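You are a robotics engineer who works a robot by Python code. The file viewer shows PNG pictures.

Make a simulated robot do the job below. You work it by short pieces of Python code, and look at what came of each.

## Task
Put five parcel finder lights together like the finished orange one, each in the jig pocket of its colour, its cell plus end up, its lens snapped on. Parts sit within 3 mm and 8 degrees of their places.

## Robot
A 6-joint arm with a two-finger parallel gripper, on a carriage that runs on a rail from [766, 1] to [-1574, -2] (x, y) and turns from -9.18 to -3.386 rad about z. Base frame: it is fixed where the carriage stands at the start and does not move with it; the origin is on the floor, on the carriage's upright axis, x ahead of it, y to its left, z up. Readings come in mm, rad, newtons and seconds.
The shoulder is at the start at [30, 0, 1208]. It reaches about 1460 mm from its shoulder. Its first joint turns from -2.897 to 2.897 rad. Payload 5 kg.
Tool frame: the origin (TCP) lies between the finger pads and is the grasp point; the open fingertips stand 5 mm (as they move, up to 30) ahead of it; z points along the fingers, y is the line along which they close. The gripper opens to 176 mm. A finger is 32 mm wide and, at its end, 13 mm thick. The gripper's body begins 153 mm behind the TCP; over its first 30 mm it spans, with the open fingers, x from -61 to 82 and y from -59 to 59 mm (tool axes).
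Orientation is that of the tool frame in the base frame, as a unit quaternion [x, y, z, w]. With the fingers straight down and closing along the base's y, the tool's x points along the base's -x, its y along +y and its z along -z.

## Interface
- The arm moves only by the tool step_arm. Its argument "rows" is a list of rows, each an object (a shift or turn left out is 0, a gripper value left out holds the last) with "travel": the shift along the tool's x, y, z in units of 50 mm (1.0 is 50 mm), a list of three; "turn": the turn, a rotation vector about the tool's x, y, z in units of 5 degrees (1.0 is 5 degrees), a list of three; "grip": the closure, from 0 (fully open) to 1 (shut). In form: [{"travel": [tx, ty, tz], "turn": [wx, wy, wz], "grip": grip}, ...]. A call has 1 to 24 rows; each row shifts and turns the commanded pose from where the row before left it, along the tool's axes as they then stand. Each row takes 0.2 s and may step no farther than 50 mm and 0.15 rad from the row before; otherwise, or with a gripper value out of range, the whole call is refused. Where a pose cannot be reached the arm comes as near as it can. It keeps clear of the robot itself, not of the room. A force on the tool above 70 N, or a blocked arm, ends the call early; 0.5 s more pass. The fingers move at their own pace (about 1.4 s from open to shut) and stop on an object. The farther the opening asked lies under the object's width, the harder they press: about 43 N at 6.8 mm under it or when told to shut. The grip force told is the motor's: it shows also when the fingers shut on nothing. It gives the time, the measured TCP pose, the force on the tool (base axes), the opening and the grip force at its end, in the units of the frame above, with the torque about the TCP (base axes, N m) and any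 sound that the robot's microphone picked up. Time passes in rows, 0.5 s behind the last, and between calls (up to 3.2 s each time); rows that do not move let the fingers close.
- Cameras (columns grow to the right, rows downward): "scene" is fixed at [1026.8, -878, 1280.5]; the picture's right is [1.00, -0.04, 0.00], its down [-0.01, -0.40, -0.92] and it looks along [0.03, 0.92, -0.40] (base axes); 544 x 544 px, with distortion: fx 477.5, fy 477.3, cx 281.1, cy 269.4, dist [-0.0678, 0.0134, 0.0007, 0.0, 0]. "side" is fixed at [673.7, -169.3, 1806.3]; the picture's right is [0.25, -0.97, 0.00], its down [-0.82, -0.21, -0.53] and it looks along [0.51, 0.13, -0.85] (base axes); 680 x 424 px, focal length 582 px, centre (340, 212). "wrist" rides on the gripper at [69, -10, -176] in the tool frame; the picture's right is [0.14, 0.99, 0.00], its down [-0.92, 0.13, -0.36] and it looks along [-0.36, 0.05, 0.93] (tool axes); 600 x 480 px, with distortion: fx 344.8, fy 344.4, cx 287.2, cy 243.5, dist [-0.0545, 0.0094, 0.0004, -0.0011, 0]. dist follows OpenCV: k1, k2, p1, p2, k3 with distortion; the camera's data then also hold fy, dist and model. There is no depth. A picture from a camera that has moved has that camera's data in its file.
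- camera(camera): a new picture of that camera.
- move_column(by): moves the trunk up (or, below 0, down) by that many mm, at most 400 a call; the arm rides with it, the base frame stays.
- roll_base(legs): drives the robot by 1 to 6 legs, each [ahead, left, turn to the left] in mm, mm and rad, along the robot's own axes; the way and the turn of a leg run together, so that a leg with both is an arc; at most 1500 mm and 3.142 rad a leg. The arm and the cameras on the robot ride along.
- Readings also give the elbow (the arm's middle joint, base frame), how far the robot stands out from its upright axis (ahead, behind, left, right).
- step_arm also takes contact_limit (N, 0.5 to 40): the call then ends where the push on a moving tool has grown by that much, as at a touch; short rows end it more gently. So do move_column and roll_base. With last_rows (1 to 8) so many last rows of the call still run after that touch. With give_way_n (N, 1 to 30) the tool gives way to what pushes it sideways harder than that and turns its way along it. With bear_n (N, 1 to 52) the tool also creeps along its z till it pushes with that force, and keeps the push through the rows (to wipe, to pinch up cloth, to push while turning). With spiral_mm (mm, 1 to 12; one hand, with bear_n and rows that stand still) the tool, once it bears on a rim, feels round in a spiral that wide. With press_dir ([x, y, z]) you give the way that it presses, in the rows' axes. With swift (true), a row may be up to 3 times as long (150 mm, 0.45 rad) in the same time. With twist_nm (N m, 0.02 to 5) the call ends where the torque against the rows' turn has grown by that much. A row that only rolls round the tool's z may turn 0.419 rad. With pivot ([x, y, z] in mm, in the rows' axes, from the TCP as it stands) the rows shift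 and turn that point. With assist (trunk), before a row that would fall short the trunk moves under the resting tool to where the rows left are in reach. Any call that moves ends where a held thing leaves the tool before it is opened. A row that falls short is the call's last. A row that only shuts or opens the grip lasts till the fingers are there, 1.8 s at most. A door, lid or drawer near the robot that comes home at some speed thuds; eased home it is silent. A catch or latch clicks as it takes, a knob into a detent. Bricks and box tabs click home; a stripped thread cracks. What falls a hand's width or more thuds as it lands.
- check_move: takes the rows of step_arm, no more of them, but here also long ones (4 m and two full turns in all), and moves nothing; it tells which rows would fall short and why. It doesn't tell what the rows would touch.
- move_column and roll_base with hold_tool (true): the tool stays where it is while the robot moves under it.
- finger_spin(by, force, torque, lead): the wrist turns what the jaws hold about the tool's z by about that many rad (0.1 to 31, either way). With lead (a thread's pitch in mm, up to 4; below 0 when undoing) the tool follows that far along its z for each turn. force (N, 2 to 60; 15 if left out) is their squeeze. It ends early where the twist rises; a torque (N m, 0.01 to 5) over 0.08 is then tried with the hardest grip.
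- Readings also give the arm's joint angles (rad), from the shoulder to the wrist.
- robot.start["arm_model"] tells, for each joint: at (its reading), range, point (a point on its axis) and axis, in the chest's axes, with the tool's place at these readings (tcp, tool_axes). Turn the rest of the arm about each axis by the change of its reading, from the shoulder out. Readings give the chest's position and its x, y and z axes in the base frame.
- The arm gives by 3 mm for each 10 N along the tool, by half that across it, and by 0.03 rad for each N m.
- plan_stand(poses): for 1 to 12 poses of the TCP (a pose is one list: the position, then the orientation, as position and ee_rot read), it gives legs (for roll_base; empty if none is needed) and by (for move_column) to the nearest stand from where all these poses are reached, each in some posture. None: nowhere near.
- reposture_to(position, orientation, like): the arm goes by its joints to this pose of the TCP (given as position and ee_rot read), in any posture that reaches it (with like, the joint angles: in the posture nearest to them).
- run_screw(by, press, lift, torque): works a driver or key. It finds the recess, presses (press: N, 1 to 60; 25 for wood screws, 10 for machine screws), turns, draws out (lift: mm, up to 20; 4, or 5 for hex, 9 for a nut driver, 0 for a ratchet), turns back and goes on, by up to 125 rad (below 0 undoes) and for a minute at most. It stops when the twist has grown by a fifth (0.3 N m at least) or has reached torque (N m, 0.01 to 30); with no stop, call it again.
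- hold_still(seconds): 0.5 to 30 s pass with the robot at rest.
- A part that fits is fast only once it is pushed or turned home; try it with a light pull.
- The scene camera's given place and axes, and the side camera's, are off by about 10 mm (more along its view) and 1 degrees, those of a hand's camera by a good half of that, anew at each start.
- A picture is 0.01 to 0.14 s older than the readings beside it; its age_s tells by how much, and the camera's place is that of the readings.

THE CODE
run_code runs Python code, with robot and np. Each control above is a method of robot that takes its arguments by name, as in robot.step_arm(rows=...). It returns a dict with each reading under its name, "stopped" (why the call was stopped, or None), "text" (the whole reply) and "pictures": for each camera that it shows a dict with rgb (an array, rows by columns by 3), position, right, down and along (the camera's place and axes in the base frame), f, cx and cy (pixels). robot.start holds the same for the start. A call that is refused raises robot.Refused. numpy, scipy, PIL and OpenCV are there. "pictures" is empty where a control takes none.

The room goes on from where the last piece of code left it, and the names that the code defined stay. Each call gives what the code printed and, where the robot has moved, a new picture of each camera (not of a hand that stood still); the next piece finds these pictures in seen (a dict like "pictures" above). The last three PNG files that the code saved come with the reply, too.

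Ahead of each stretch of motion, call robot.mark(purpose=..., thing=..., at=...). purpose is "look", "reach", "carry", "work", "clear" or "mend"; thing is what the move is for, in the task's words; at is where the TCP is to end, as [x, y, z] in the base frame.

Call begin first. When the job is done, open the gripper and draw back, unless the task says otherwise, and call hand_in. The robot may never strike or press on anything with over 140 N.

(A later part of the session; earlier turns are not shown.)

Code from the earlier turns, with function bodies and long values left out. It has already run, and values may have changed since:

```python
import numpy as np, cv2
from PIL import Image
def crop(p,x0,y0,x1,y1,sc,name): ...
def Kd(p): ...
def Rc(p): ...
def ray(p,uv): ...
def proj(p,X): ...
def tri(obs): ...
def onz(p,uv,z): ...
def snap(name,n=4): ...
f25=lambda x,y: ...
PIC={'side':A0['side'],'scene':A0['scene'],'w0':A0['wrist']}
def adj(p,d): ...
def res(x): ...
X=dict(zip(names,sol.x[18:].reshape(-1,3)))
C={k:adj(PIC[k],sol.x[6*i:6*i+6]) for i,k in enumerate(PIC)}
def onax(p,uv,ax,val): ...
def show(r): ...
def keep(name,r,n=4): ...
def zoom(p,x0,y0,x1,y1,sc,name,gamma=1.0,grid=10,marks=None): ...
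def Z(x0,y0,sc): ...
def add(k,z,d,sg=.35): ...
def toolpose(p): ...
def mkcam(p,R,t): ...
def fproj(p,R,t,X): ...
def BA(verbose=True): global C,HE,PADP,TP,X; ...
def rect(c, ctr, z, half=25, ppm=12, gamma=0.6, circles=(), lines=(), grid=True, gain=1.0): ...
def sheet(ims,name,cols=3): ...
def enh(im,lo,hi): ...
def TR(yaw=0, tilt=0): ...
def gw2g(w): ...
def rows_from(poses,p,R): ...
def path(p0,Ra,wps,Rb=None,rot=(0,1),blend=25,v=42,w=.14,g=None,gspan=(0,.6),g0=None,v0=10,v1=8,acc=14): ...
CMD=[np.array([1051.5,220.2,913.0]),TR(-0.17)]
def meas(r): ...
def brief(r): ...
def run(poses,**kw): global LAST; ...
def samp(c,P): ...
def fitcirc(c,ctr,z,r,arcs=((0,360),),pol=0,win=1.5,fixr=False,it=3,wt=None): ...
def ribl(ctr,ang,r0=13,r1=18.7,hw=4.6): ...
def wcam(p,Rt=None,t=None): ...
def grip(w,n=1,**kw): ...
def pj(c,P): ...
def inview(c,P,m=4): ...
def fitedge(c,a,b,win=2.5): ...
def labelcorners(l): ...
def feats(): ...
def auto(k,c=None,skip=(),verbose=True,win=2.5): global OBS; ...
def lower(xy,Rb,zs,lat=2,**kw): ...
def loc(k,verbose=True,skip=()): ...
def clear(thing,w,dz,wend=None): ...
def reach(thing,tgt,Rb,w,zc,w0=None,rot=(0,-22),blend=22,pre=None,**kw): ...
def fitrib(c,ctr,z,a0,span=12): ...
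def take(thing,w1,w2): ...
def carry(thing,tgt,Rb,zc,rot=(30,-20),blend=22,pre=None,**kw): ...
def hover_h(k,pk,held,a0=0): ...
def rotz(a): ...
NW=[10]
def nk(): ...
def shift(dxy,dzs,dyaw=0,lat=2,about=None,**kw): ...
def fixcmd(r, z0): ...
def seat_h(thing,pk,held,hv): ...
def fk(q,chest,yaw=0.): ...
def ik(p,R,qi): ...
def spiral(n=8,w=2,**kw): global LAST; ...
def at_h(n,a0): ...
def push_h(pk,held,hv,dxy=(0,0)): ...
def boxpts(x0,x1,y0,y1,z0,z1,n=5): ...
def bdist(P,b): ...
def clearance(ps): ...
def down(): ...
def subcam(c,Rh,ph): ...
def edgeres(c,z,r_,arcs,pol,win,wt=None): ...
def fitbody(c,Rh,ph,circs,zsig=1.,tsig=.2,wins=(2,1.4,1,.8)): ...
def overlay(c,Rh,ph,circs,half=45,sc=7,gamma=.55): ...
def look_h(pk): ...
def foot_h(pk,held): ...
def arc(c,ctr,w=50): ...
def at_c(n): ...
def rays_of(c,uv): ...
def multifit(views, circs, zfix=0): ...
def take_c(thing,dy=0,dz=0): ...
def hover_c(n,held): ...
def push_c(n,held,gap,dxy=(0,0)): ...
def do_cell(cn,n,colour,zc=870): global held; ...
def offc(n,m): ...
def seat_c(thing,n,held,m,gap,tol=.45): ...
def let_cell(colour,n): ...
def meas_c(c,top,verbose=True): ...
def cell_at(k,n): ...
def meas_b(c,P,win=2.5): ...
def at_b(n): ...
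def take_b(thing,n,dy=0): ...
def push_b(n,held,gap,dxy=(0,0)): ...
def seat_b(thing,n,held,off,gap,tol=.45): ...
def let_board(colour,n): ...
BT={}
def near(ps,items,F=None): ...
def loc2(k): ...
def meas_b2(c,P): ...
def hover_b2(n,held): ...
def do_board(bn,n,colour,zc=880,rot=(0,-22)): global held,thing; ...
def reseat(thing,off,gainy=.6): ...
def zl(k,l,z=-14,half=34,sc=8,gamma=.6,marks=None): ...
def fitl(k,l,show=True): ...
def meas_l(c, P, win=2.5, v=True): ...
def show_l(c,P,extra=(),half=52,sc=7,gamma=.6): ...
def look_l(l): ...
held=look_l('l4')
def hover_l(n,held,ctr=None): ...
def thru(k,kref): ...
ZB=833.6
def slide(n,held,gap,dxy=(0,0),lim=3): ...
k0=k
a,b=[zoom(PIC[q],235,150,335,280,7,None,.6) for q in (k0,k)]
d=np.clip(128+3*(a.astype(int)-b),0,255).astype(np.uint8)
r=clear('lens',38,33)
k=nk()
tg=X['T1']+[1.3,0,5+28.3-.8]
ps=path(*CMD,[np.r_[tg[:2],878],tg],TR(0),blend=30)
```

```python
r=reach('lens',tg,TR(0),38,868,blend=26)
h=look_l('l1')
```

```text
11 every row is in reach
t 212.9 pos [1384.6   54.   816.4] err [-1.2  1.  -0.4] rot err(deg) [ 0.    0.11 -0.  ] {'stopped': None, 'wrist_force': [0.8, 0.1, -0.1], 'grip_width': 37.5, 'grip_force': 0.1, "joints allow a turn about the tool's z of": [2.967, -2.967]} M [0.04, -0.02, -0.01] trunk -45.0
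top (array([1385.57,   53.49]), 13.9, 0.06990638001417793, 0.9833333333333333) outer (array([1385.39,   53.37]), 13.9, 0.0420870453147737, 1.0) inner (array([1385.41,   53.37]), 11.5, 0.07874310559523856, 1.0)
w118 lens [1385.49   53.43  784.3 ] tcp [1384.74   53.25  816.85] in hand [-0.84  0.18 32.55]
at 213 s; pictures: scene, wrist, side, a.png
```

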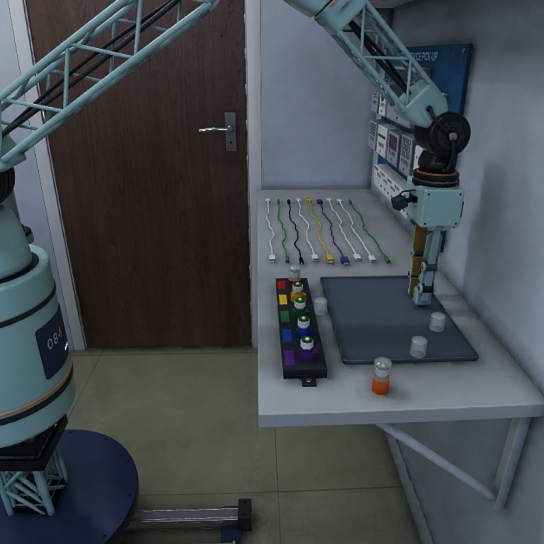

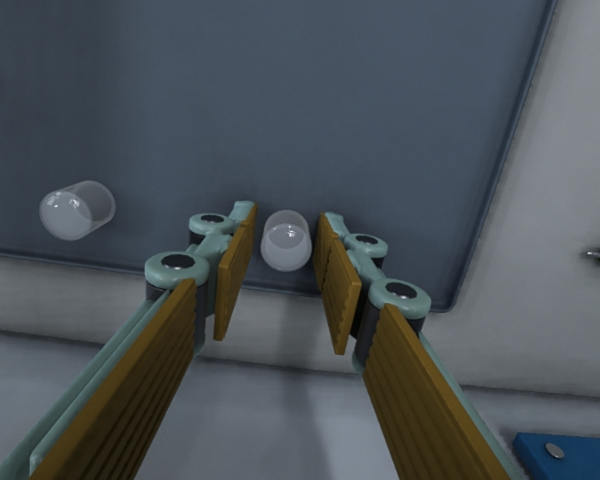

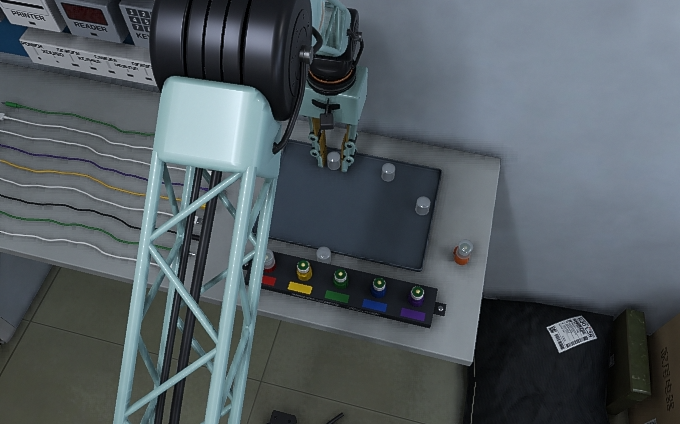

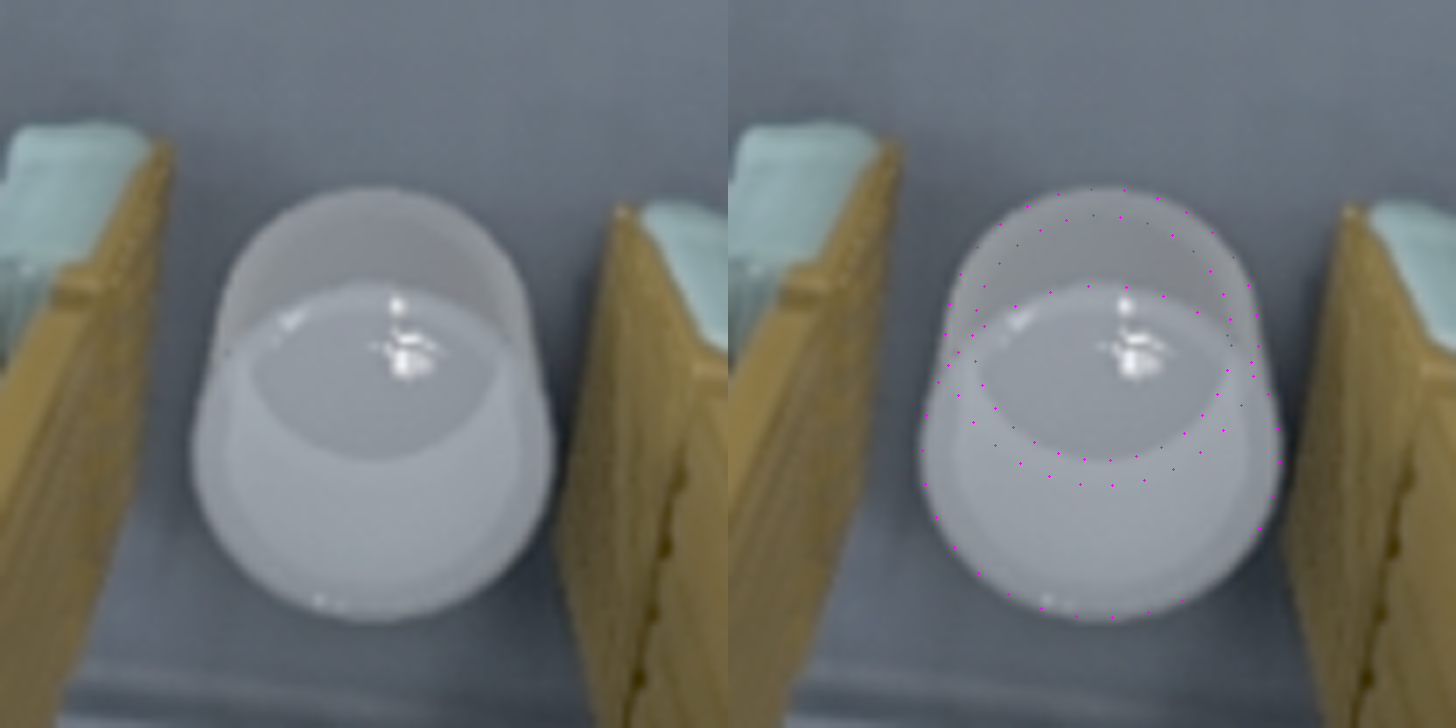

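```python
r=take('lens',28,20.5)
held=look_l('l1');kref='w%d'%NW[0]
def carry_l(n,held,z0,comp=(1.0,0,0),gap=5.2,zc=896):
    tg=np.r_[BT[n][:2],ZB+gap]-TR(0)@held+comp;robot.mark(purpose='carry',thing='lens',at=tg.tolist())
    ps=path(*CMD,[np.r_[CMD[0][:2],z0],np.r_[tg[:2],zc],tg],TR(0),blend=30,v1=5)
    ck=robot.check_move(rows=rows_from(ps,*CMD))['text'];print(len(ps),ck);assert 'every row' in ck
    return run(ps)
def board_thru(k,kref,n,show=True):
    c=thru(k,kref);f=fitcirc(c,BT[n],833.5,9.9,arcs=arc(c,BT[n],65),pol=1,win=1.2,fixr=True);print('board seen thru lens',f,f[0]-BT[n][:2])
    if show: sheet([rect(c,BT[n],834.15,half=20,ppm=16,gamma=1,circles=[10.1,11.1]),rect(C[k],BT[n],834.15,half=20,ppm=16)],'b.png',2)
    return f[0]
assert 26<r['grip_width']<29
n='in_yel';r=carry_l(n,held,866)
off,gap,k,P=hover_l(n,held);board_thru(k,kref,n)
```

```text
t 214.0 pos [1384.6   54.1  816.6] err [-1.2  1.1 -0.2] rot err(deg) [0. 0. 0.] {'stopped': None, 'wrist_force': [0.8, 0.2, 0.0], 'mean force': [0.31, -0.05, -0.22], 'grip_width': 27.8, 'grip_force': 39.6, "joints allow a turn about the tool's z of": [2.967, -2.967]} M [-0.01, -0.01, 0.02] trunk -45.0
top (array([1385.56,   53.06]), 13.9, 0.07688547675308932, 0.95) outer (array([1385.36,   53.09]), 13.9, 0.05672869692905369, 1.0) inner (array([1385.39,   53.09]), 11.5, 0.060926210586335294, 1.0)
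w119 lens [1385.47   53.07  784.3 ] tcp [1384.78   53.3   817.02] in hand [-0.75 -0.23 32.72]
11 every row is in reach
t 216.7 pos [1109.2   38.2  873.1] err [-2.6  -0.67  1.58] rot err(deg) [ 0.    0.11 -0.  ] {'stopped': None, 'wrist_force': [-0.3, -0.7, -0.1], 'grip_width': 27.8, 'grip_force': 39.6, "joints allow a turn about the tool's z of": [2.967, -2.967]} M [0.02, -0.06, 0.0] trunk -45.0
w120 tcp [1109.31   38.89  872.48] corr [ 0.18  0.28 -0.27] vs cmd [-2.49  0.02  0.97] [0.09 0.17 0.05] n 16 cost 6.2
top (array([1110.01,   38.6 ]), 13.9, 0.06810216419763826, 0.95) outer (array([1109.96,   38.91]), 13.9, 0.09699867203057622, 0.9666666666666667) inner (array([1109.94,   38.73]), 11.5, 0.12009888822611714, 0.7833333333333333)
gap 6.2 lens by grip [1109.97   38.71  839.77] top-grip [ 0.05 -0.11] outer-grip [-0.   0.2] inner-grip [-0.02  0.01] board [1111.55   38.64] off [ 1.58 -0.07]
board seen thru lens (array([1110.87,   38.54]), 9.9, 0.09692528530781175, 1.0) [-0.68 -0.1 ]
at 217 s; pictures: scene, wrist, side, a.png, b.png
```

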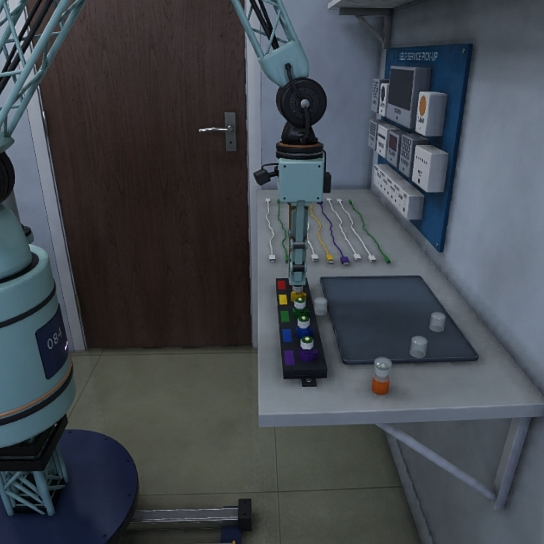

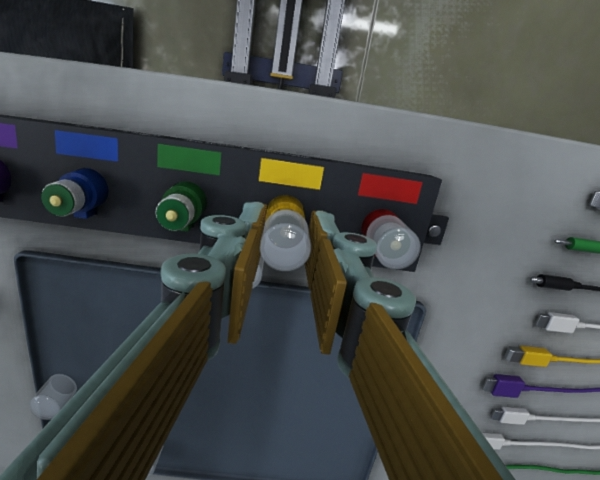

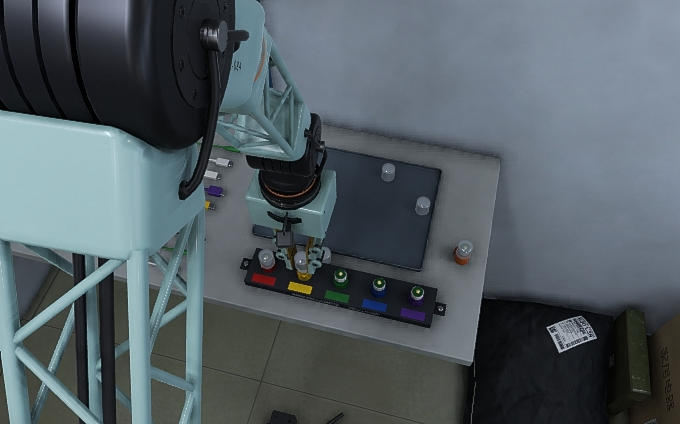

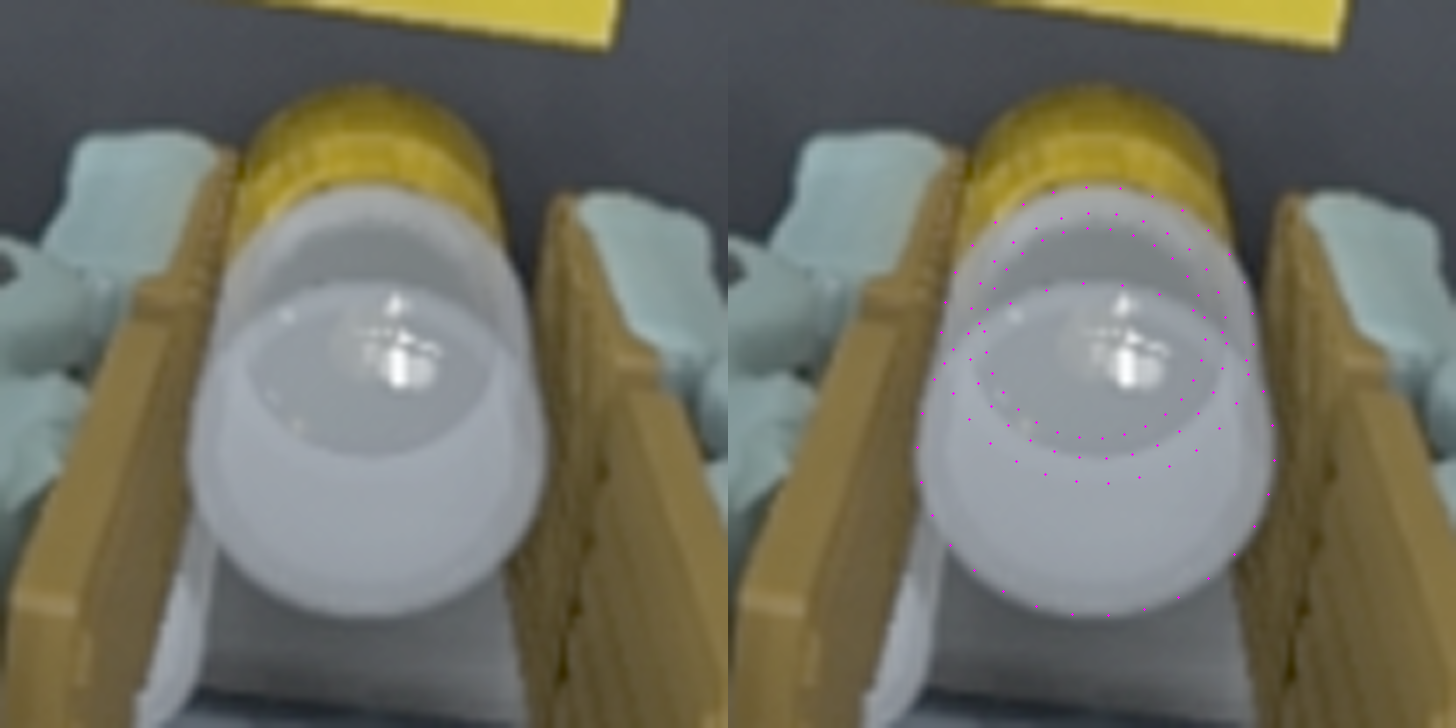

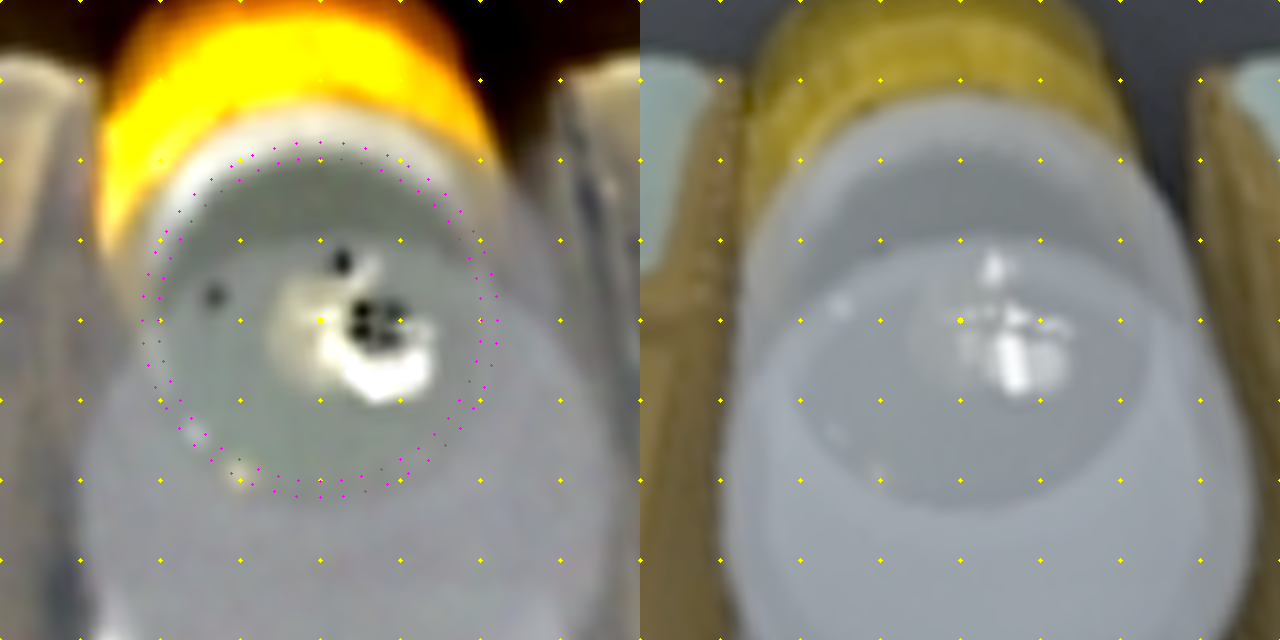

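```python
robot.mark(purpose='carry',thing='lens',at=(CMD[0]+[1,0,-26]).tolist())
r=shift([.9,0],[1.7,3.2,3.9])
off,gap,k,P=hover_l(n,held);board_thru(k,kref,n)
```

```text
t 217.5 pos [1111.9   39.5  867.8] err [-0.8   0.63  0.18] rot err(deg) [0. 0. 0.] {'stopped': None, 'wrist_force': [0.4, 0.5, -0.1], 'grip_width': 27.8, 'grip_force': 39.2, "joints allow a turn about the tool's z of": [2.967, -2.967]} M [0.01, 0.02, 0.02] trunk -45.0
w121 tcp [1111.36   38.93  868.12] corr [ 0.04 -0.5   0.08] vs cmd [-1.34  0.06  0.5 ] [0.05 0.08 0.06] n 17 cost 6.1
top (array([1112.07,   38.64]), 13.9, 0.07221098792402891, 0.95) outer (array([1111.73,   38.75]), 13.9, 0.18415179845938745, 1.0) inner (array([1112.01,   38.67]), 11.5, 0.09212440259603927, 1.0)
gap 1.8 lens by grip [1112.06   38.73  835.4 ] top-grip [ 0.   -0.08] outer-grip [-0.33  0.02] inner-grip [-0.06 -0.06] board [1111.55   38.64] off [-0.51 -0.09]
board seen thru lens (array([1110.86,   38.52]), 9.9, 0.08269723323273404, 1.0) [-0.69 -0.12]
at 218 s; pictures: scene, wrist, side, a.png, b.png
```

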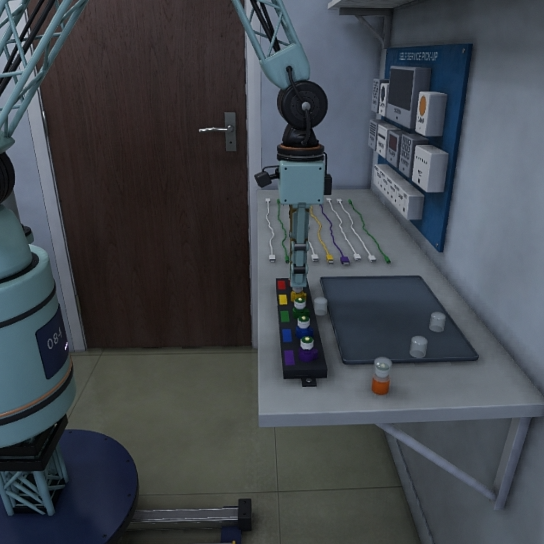

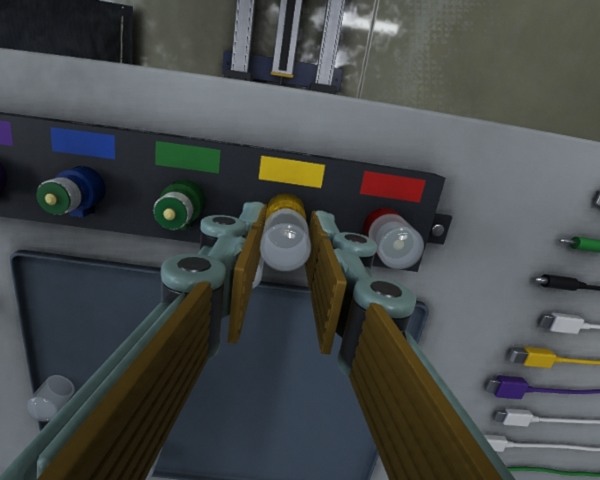

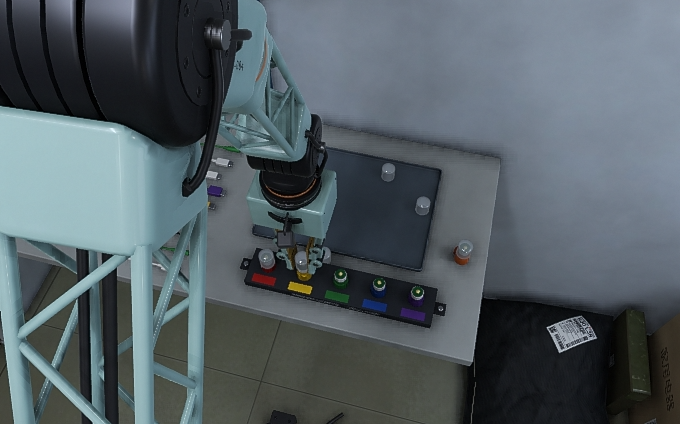

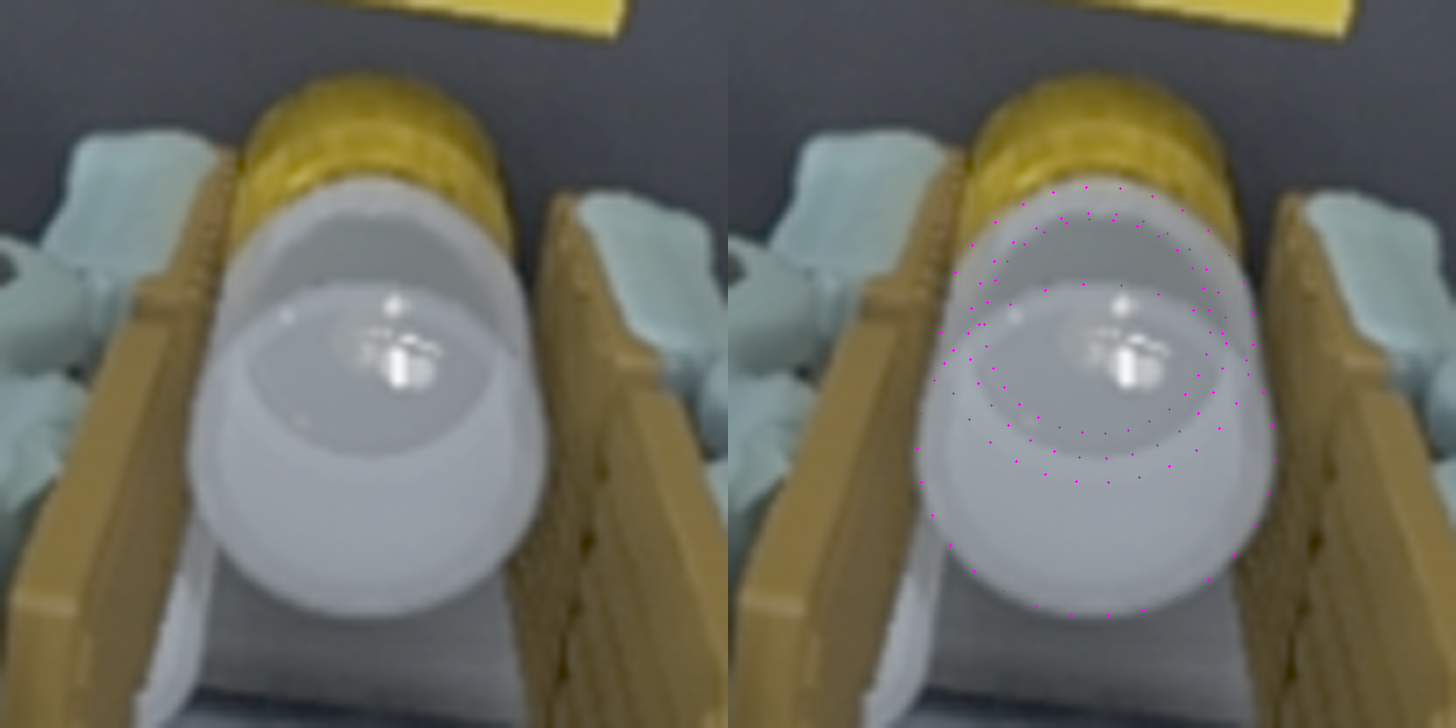

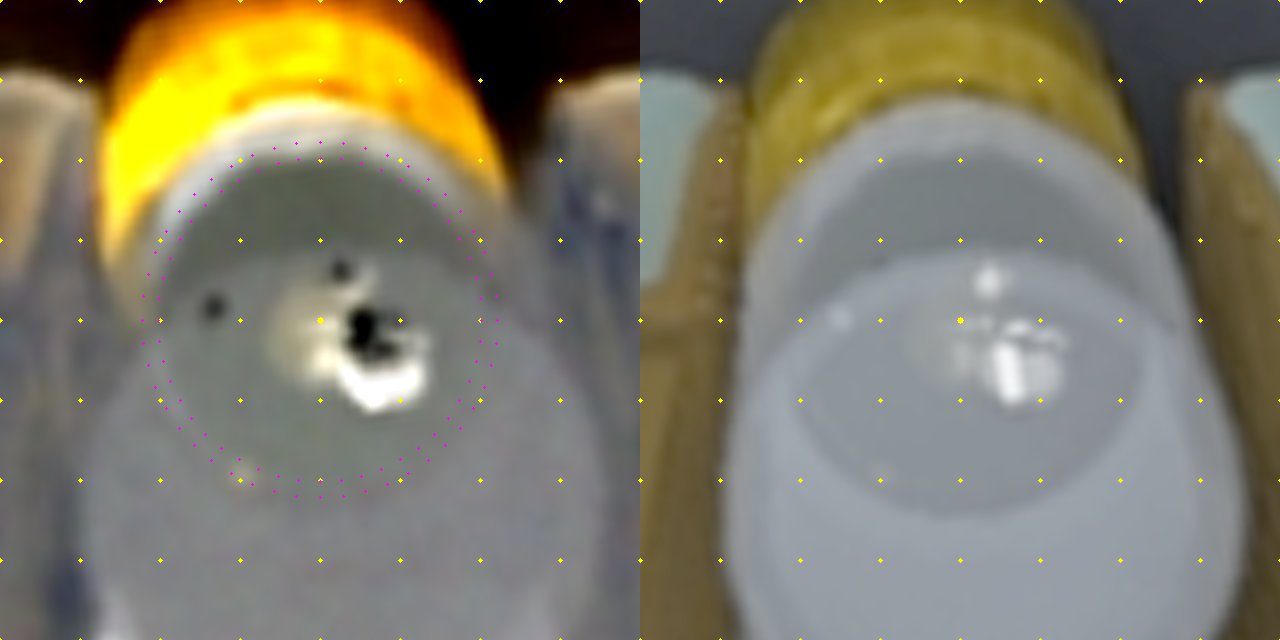

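```python
off,gap,k,P=slide(n,held,gap,(-.3,0))
```

```text
t 221.0 pos [1111.    39.3  848.3] err [-1.4   0.43  4.89] rot err(deg) [ 0.    0.11 -0.  ] {'stopped': "stopped in row 15: the force on the tool changed by as much as was asked; the commanded pose now lies on the row's line, as far along as the tool got", 'wrist_force': [-1.3, 0.2, 0.4], 'grip_width': 27.8, 'grip_force': 39.3, "joints allow a turn about the tool's z of": [2.967, -2.967], 'heard': 'snap', 'stopped in row 15': "the force on the tool changed by as much as was asked; the commanded pose now lies on the row's line, as far along as the tool got"} M [0.0, 0.06, 0.0] trunk -45.0
time: 221.0
position: [1111.0, 39.3, 848.3]
ee_rot: [0.0, 1.0, 0.0, -0.001]
wrist_force: [-1.3, 0.2, 0.4]
moment: [0.0, 0.06, 0.0]
grip_width: 27.8
grip_force: 39.3
joint angles: [-0.065, 0.586, 0.0, 2.147, 0.0, 0.41, 0.061]
elbow: [884.0, 22.9, 1596.1]
joints allow a turn about the tool's z of: [2.
w122 tcp [1111.05   38.76  847.13] corr [ 0.3  -0.69 -0.13] vs cmd [-1.35 -0.11  3.72] [0.03 0.2  0.07] n 17 cost 8.5
top (array([1111.79,   38.43]), 13.9, 0.06239452046697114, 0.9333333333333333) outer (array([1111.51,   38.55]), 13.9, 0.05285987849743634, 1.0) inner (array([1111.29,   38.5 ]), 11.5, 0.11794342913631972, 0.85)
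gap -19.2 lens by grip [1111.69   38.55  814.41] top-grip [ 0.11 -0.11] outer-grip [-0.18  0.  ] inner-grip [-0.4  -0.05] board [1111.55   38.64] off [-0.14  0.09]
at 221 s; pictures: scene, wrist, side, a.png
```

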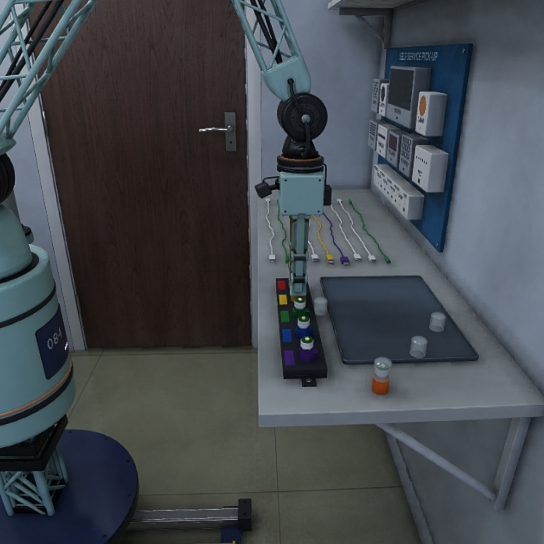

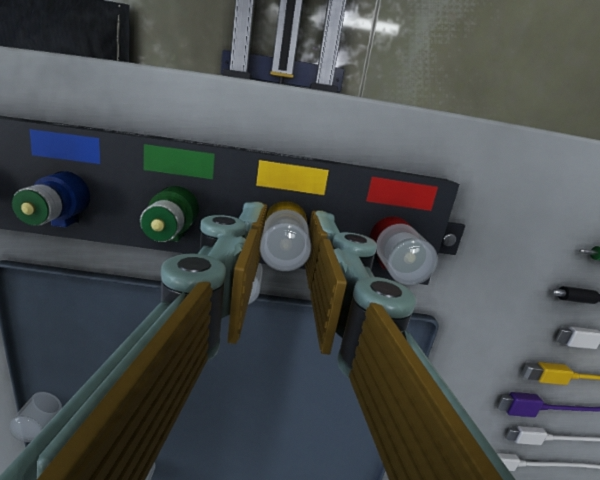

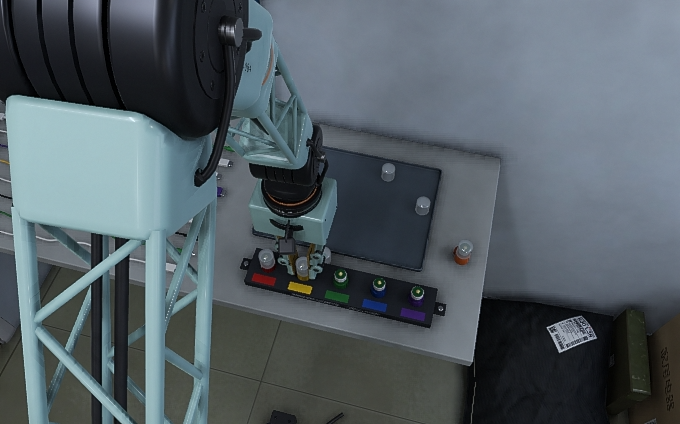

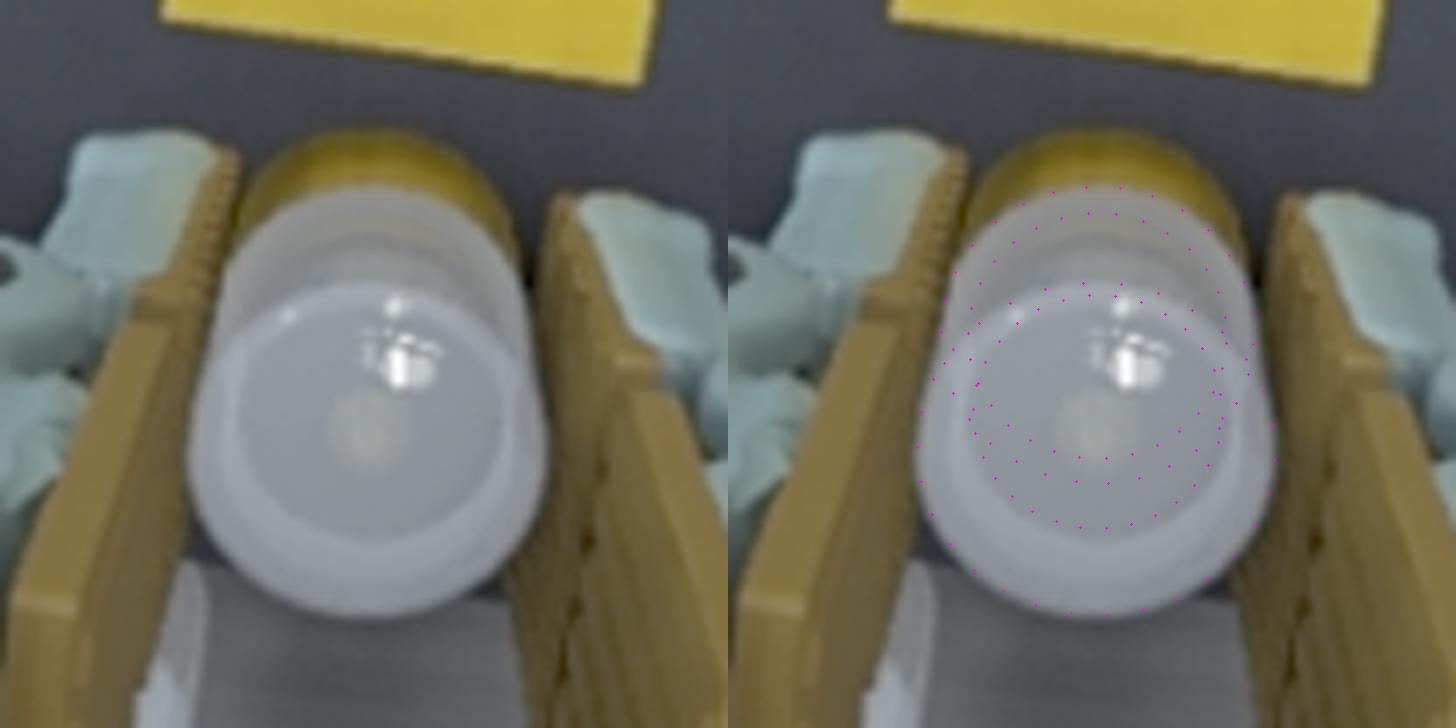

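```python
def press_pull(n,held):
    robot.mark(purpose='work',thing='lens',at=(CMD[0]+[0,0,3]).tolist())
    r=shift([0,0],[1.3,2.6,3.9,5.2,6.5,7.8],contact_limit=12);print(r.get('heard'))
    off,gap,k0,P0=hover_l(n,held)
    assert r['stopped']
    CMD[0][2]=(TP[k0][1][2]+r['position'][2])/2-.7
    r=shift([0,0],[-1.5,-3.0],contact_limit=4);print(r.get('heard'))
    off,gap,k,P=hover_l(n,held);print('rose',P[2]-P0[2])
    a,b=[zoom(PIC[q],240,165,330,280,5,None,.6) for q in (k0,k)]
    d=np.clip(128+3*(a.astype(int)-b),0,255).astype(np.uint8);sheet([a,b,d],'a.png',3)
    return P0,P
def setback(thing,n,held):
    robot.mark(purpose='carry',thing=thing,at=(CMD[0]+[0,0,-3]).tolist())
    r=shift([0,0],[1.5,2.8,4.0,5.2,6.4],contact_limit=3)
    off,gap,k,P=hover_l(n,held)
    if r['stopped']: CMD[0][2]=(TP[k][1][2]+r['position'][2])/2-.5
    return r,P
P0,P=press_pull(n,held)
```

```text
t 222.6 pos [1110.9   39.3  848. ] err [-1.5   0.43  8.67] rot err(deg) [ 0.    0.11 -0.  ] {'stopped': "stopped in row 5: the force on the tool changed by as much as was asked; the commanded pose now lies on the row's line, as far along as the tool got", 'wrist_force': [-1.2, -0.5, 1.3], 'grip_width': 27.8, 'grip_force': 39.2, "joints allow a turn about the tool's z of": [2.967, -2.967], 'stopped in row 5': "the force on the tool changed by as much as was asked; the commanded pose now lies on the row's line, as far along as the tool got"} M [-0.01, 0.04, 0.0] trunk -45.0
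None
w123 tcp [1110.99   38.73  846.78] corr [ 0.33 -0.72 -0.18] vs cmd [-1.41 -0.14  7.45] [0.04 0.18 0.06] n 17 cost 11.3
top (array([1111.74,   38.41]), 13.9, 0.06800880241270324, 0.9333333333333333) outer (array([1111.46,   38.52]), 13.9, 0.055940400169818716, 1.0) inner (array([1111.34,   38.59]), 11.5, 0.14762965496294456, 0.8166666666666667)
gap -19.5 lens by grip [1111.63   38.53  814.06] top-grip [ 0.11 -0.11] outer-grip [-0.18 -0.01] inner-grip [-0.3   0.06] board [1111.55   38.64] off [-0.09  0.12]
t 223.3 pos [1110.8   38.9  849.4] err [-1.6   0.03 -0.29] rot err(deg) [0. 0. 0.] {'stopped': None, 'wrist_force': [-0.1, 0.6, 0.1], 'grip_width': 27.8, 'grip_force': 39.5, "joints allow a turn about the tool's z of": [2.967, -2.967]} M [0.01, -0.05, 0.02] trunk -45.0
None
w124 tcp [1110.89   38.73  848.94] corr [-0.39 -0.72  0.17] vs cmd [-1.51 -0.14 -0.75] [0.03 0.11 0.06] n 17 cost 7.7
top (array([1111.64,   38.42]), 13.9, 0.06097885139264125, 0.9333333333333333) outer (array([1111.42,   38.54]), 13.9, 0.06903818386650062, 1.0) inner (array([1111.31,   38.66]), 11.5, 0.12577363577864276, 0.7166666666666667)
gap -17.4 lens by grip [1111.58   38.53  816.22] top-grip [ 0.06 -0.11] outer-grip [-0.16  0.02] inner-grip [-0.27  0.13] board [1111.55   38.64] off [-0.03  0.12]
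rose 2.1638905925178733
at 223 s; pictures: scene, wrist, side, a.png
```

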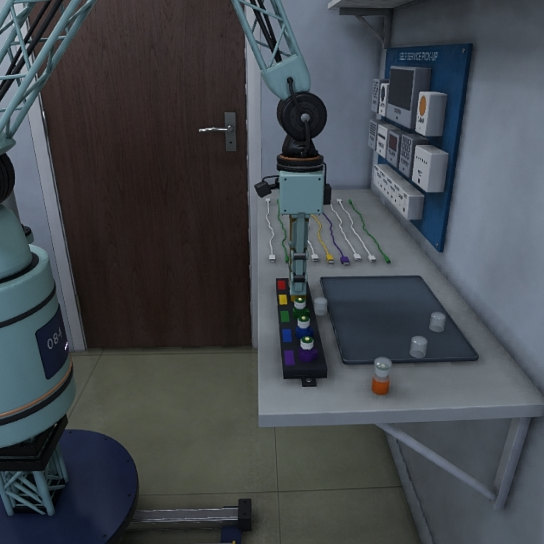

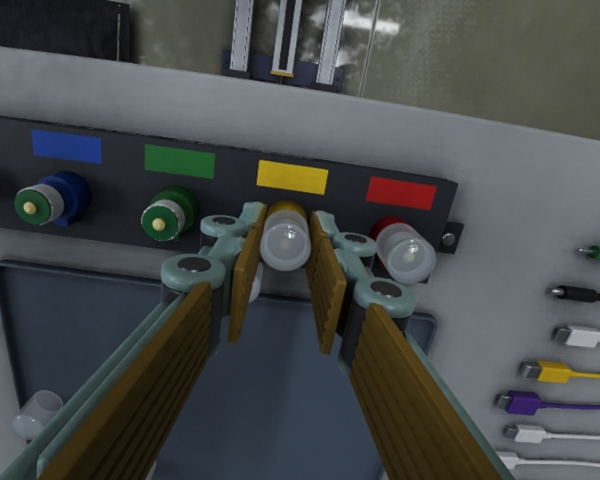

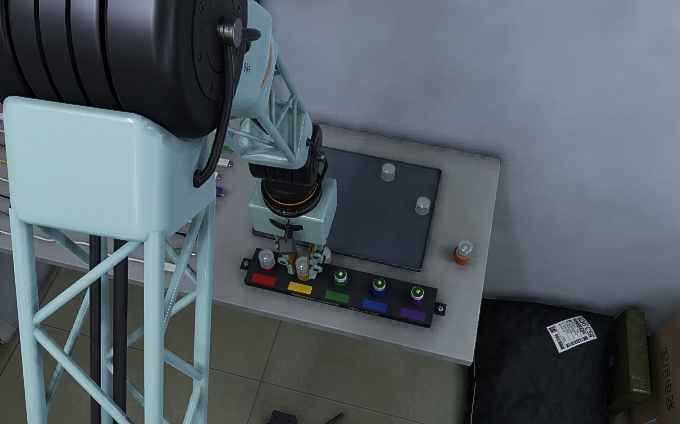

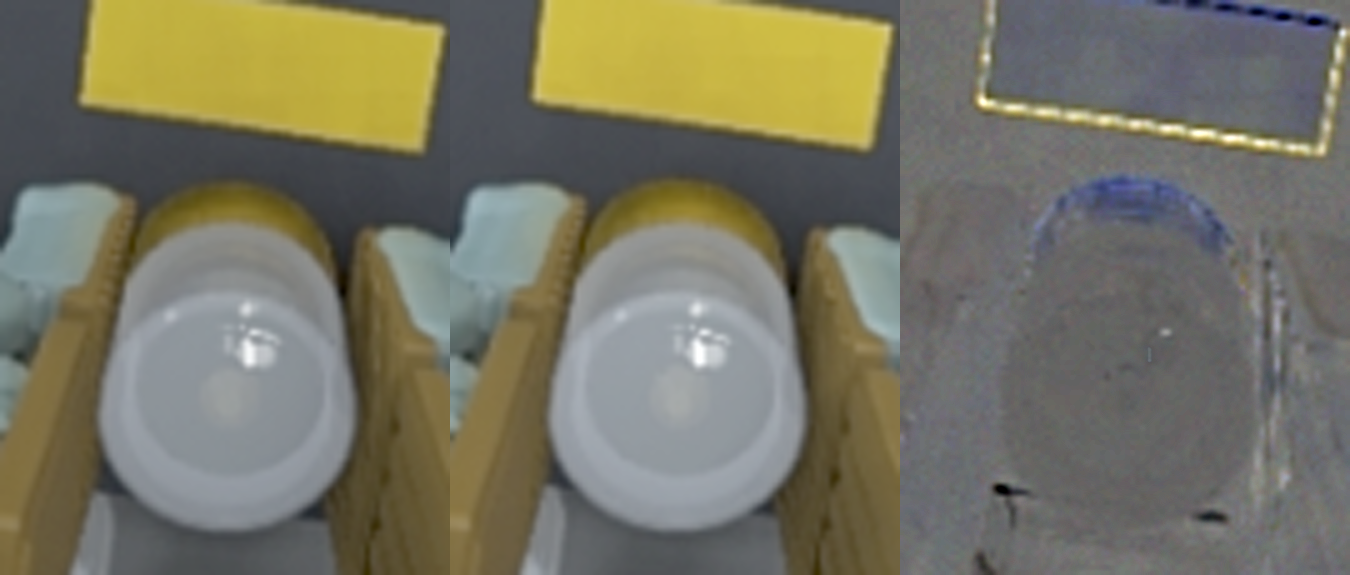

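```python
def enh(k):
    a=PIC[k]['rgb'][190:275,250:322].astype(float);a=cv2.resize(a,None,fx=7,fy=7,interpolation=cv2.INTER_CUBIC)
    g=a.mean(2,keepdims=True);return np.clip((g-60)*2.6+(a-g)*5+40,0,255).astype(np.uint8)
sheet([enh(q) for q in ('w122','w123','w124','w114','w115','w116')],'a.png',3)
for q in ('w121','w122','w123','w124'):
    print(q,PIC[q]['rgb'][196:232,286].astype(int)[:,0]-PIC[q]['rgb'][196:232,286].astype(int)[:,2])
```

```text
w121 [ 58  64  71  80  88  93  96  99 104 102  88  63  36  13   0  -5  -8  -8  -9  -9  -9  -9 -10  -9  -9 -10 -11 -13 -14 -13 -11  -9  -7  -7  -6  -6]
w122 [ -6  -5  -5  -1   7  22  36  46  53  61  70  72  62  40  18   5   3   5   7   7   4   0  -2  -2  -4  -5  -8 -11 -14 -16 -15 -15 -15 -16 -15 -15]
w123 [ -5  -5  -4  -2   5  19  36  47  53  62  70  73  63  41  18   5   4   5   7   6   3   0  -2  -3  -3  -5  -6 -10 -13 -16 -14 -15 -15 -14 -15 -14]
w124 [ -6  -5  -5   1  15  35  52  61  70  79  87  88  75  48  22   6   3   7   9   9   5   0  -3  -5  -6  -7  -9 -12 -15 -17 -17 -17 -16 -16 -16 -16]
at 223 s; pictures: a.png
```

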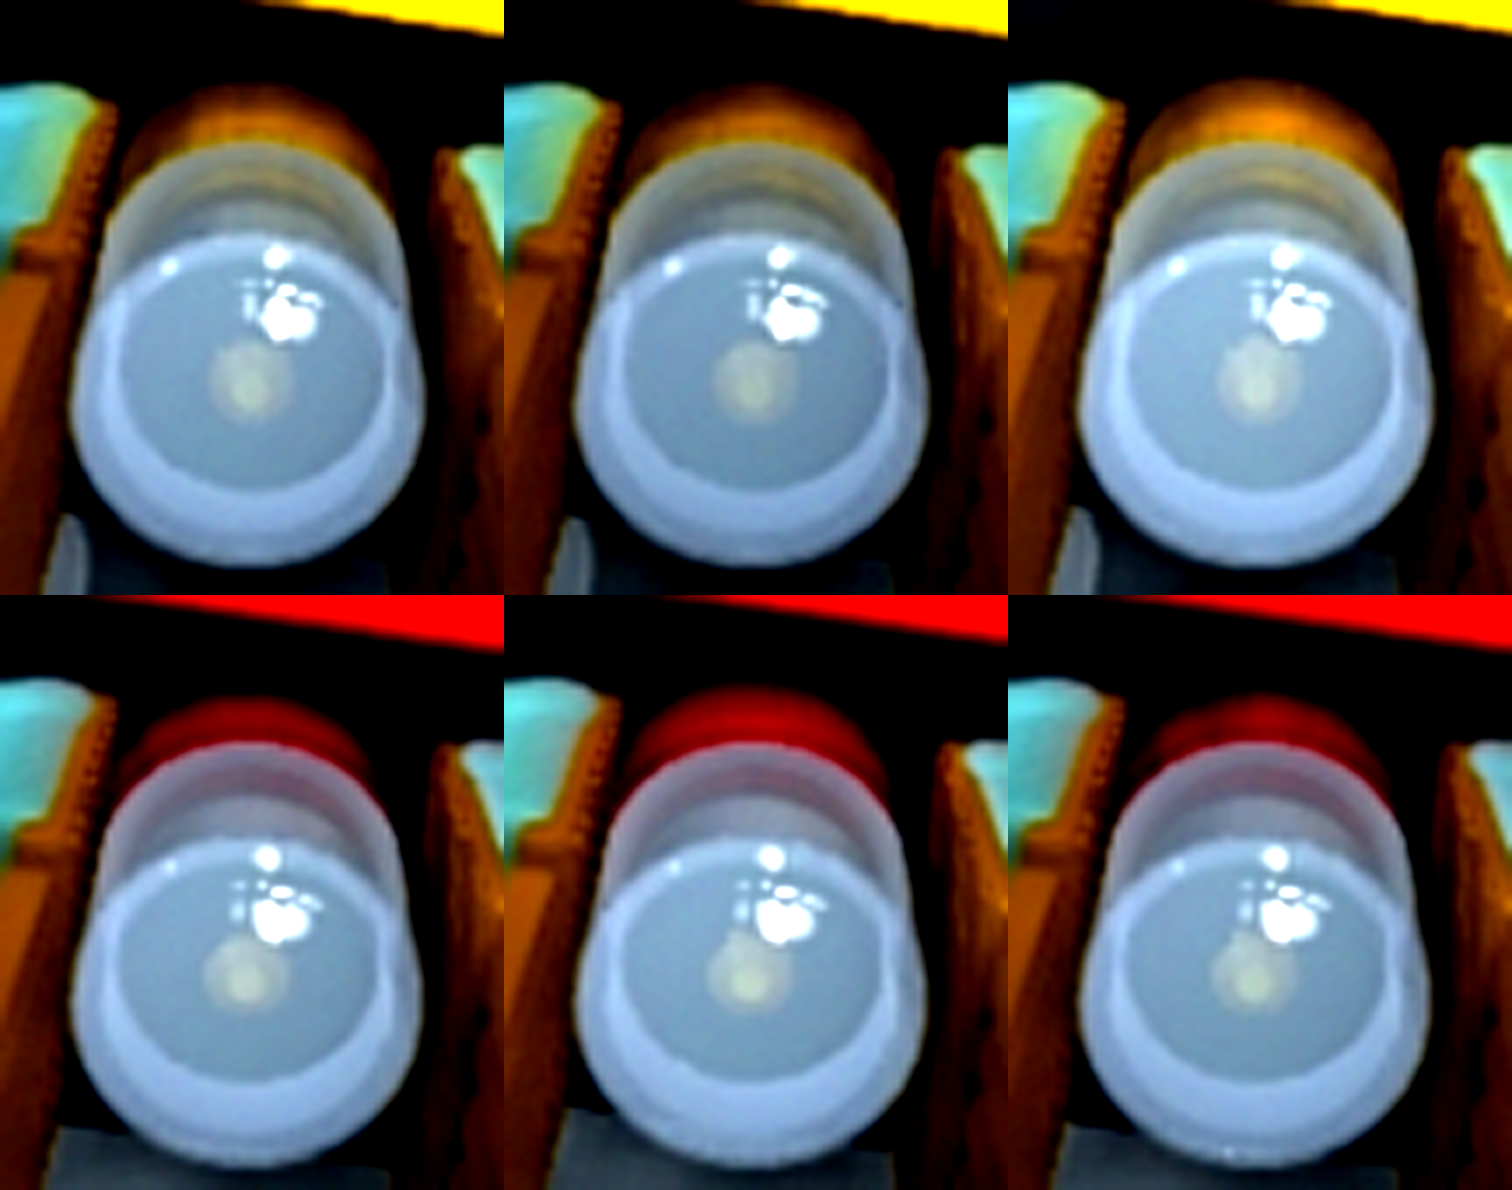

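```python
r,P=setback('yellow light',n,held)
assert r['stopped'] and P[2]<814.8
r=clear('lens',38,34)
k=nk();keep(k,LAST);c=loc(k,False)
sheet([rect(C[q],[1160,13.2],z,half=35,ppm=7,lines=[((1143,-30),(1143,60)),((1176,-30),(1176,60))]) for q,z in (('w49',798.4),('w110',798.4),('w55',798.4),('w49',789.5),('w110',789.5),('w111',789.5))],'a.png',3)
tg=np.array([1163.6+1.3,13.2,832.]);ps=path(*CMD,[np.r_[tg[:2],CMD[0][2]],tg],TR(0),blend=22)
print(near(ps,{'yel':(BT['in_yel'],14,846),'grn':(BT['in_grn'],14,839)}))
```

```text
t 224.5 pos [1111.2   39.1  848.1] err [-1.2   0.23  4.81] rot err(deg) [0. 0. 0.] {'stopped': "stopped in row 4: the force on the tool changed by as much as was asked; the commanded pose now lies on the row's line, as far along as the tool got", 'wrist_force': [-0.8, 0.5, -0.5], 'grip_width': 27.8, 'grip_force': 39.0, "joints allow a turn about the tool's z of": [2.967, -2.967], 'stopped in row 4': "the force on the tool changed by as much as was asked; the commanded pose now lies on the row's line, as far along as the tool got"} M [-0.01, 0.02, -0.02] trunk -45.0
w125 tcp [1110.91   38.66  846.91] corr [-0.42 -0.87 -0.88] vs cmd [-1.49 -0.21  3.62] [0.07 0.11 0.07] n 17 cost 12.5
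top (array([1111.67,   38.34]), 13.9, 0.07355160916737358, 0.9333333333333333) outer (array([1111.4 ,   38.47]), 13.9, 0.052351633917091966, 1.0) inner (array([1111.28,   38.52]), 11.5, 0.11137883236004598, 0.7333333333333333)
gap -19.4 lens by grip [1111.6    38.47  814.2 ] top-grip [ 0.07 -0.13] outer-grip [-0.19 -0.  ] inner-grip [-0.32  0.04] board [1111.55   38.64] off [-0.05  0.17]
t 226.0 pos [1111.2   38.6  881.3] err [-1.2  -0.27  0.29] rot err(deg) [0. 0. 0.] {'stopped': None, 'wrist_force': [-0.6, 0.5, -0.6], 'grip_width': 37.4, 'grip_force': 0.0, "joints allow a turn about the tool's z of": [2.967, -2.967]} M [-0.02, 0.02, 0.0] trunk -45.0
w126 tcp [1110.72   38.72  881.37] corr [-0.36 -0.31  0.16] vs cmd [-1.68 -0.15  0.37] [0.02 0.01 0.07] n 17 cost 12.9
{'yel': 7, 'grn': 20}
at 226 s; pictures: scene, wrist, side, a.png
```

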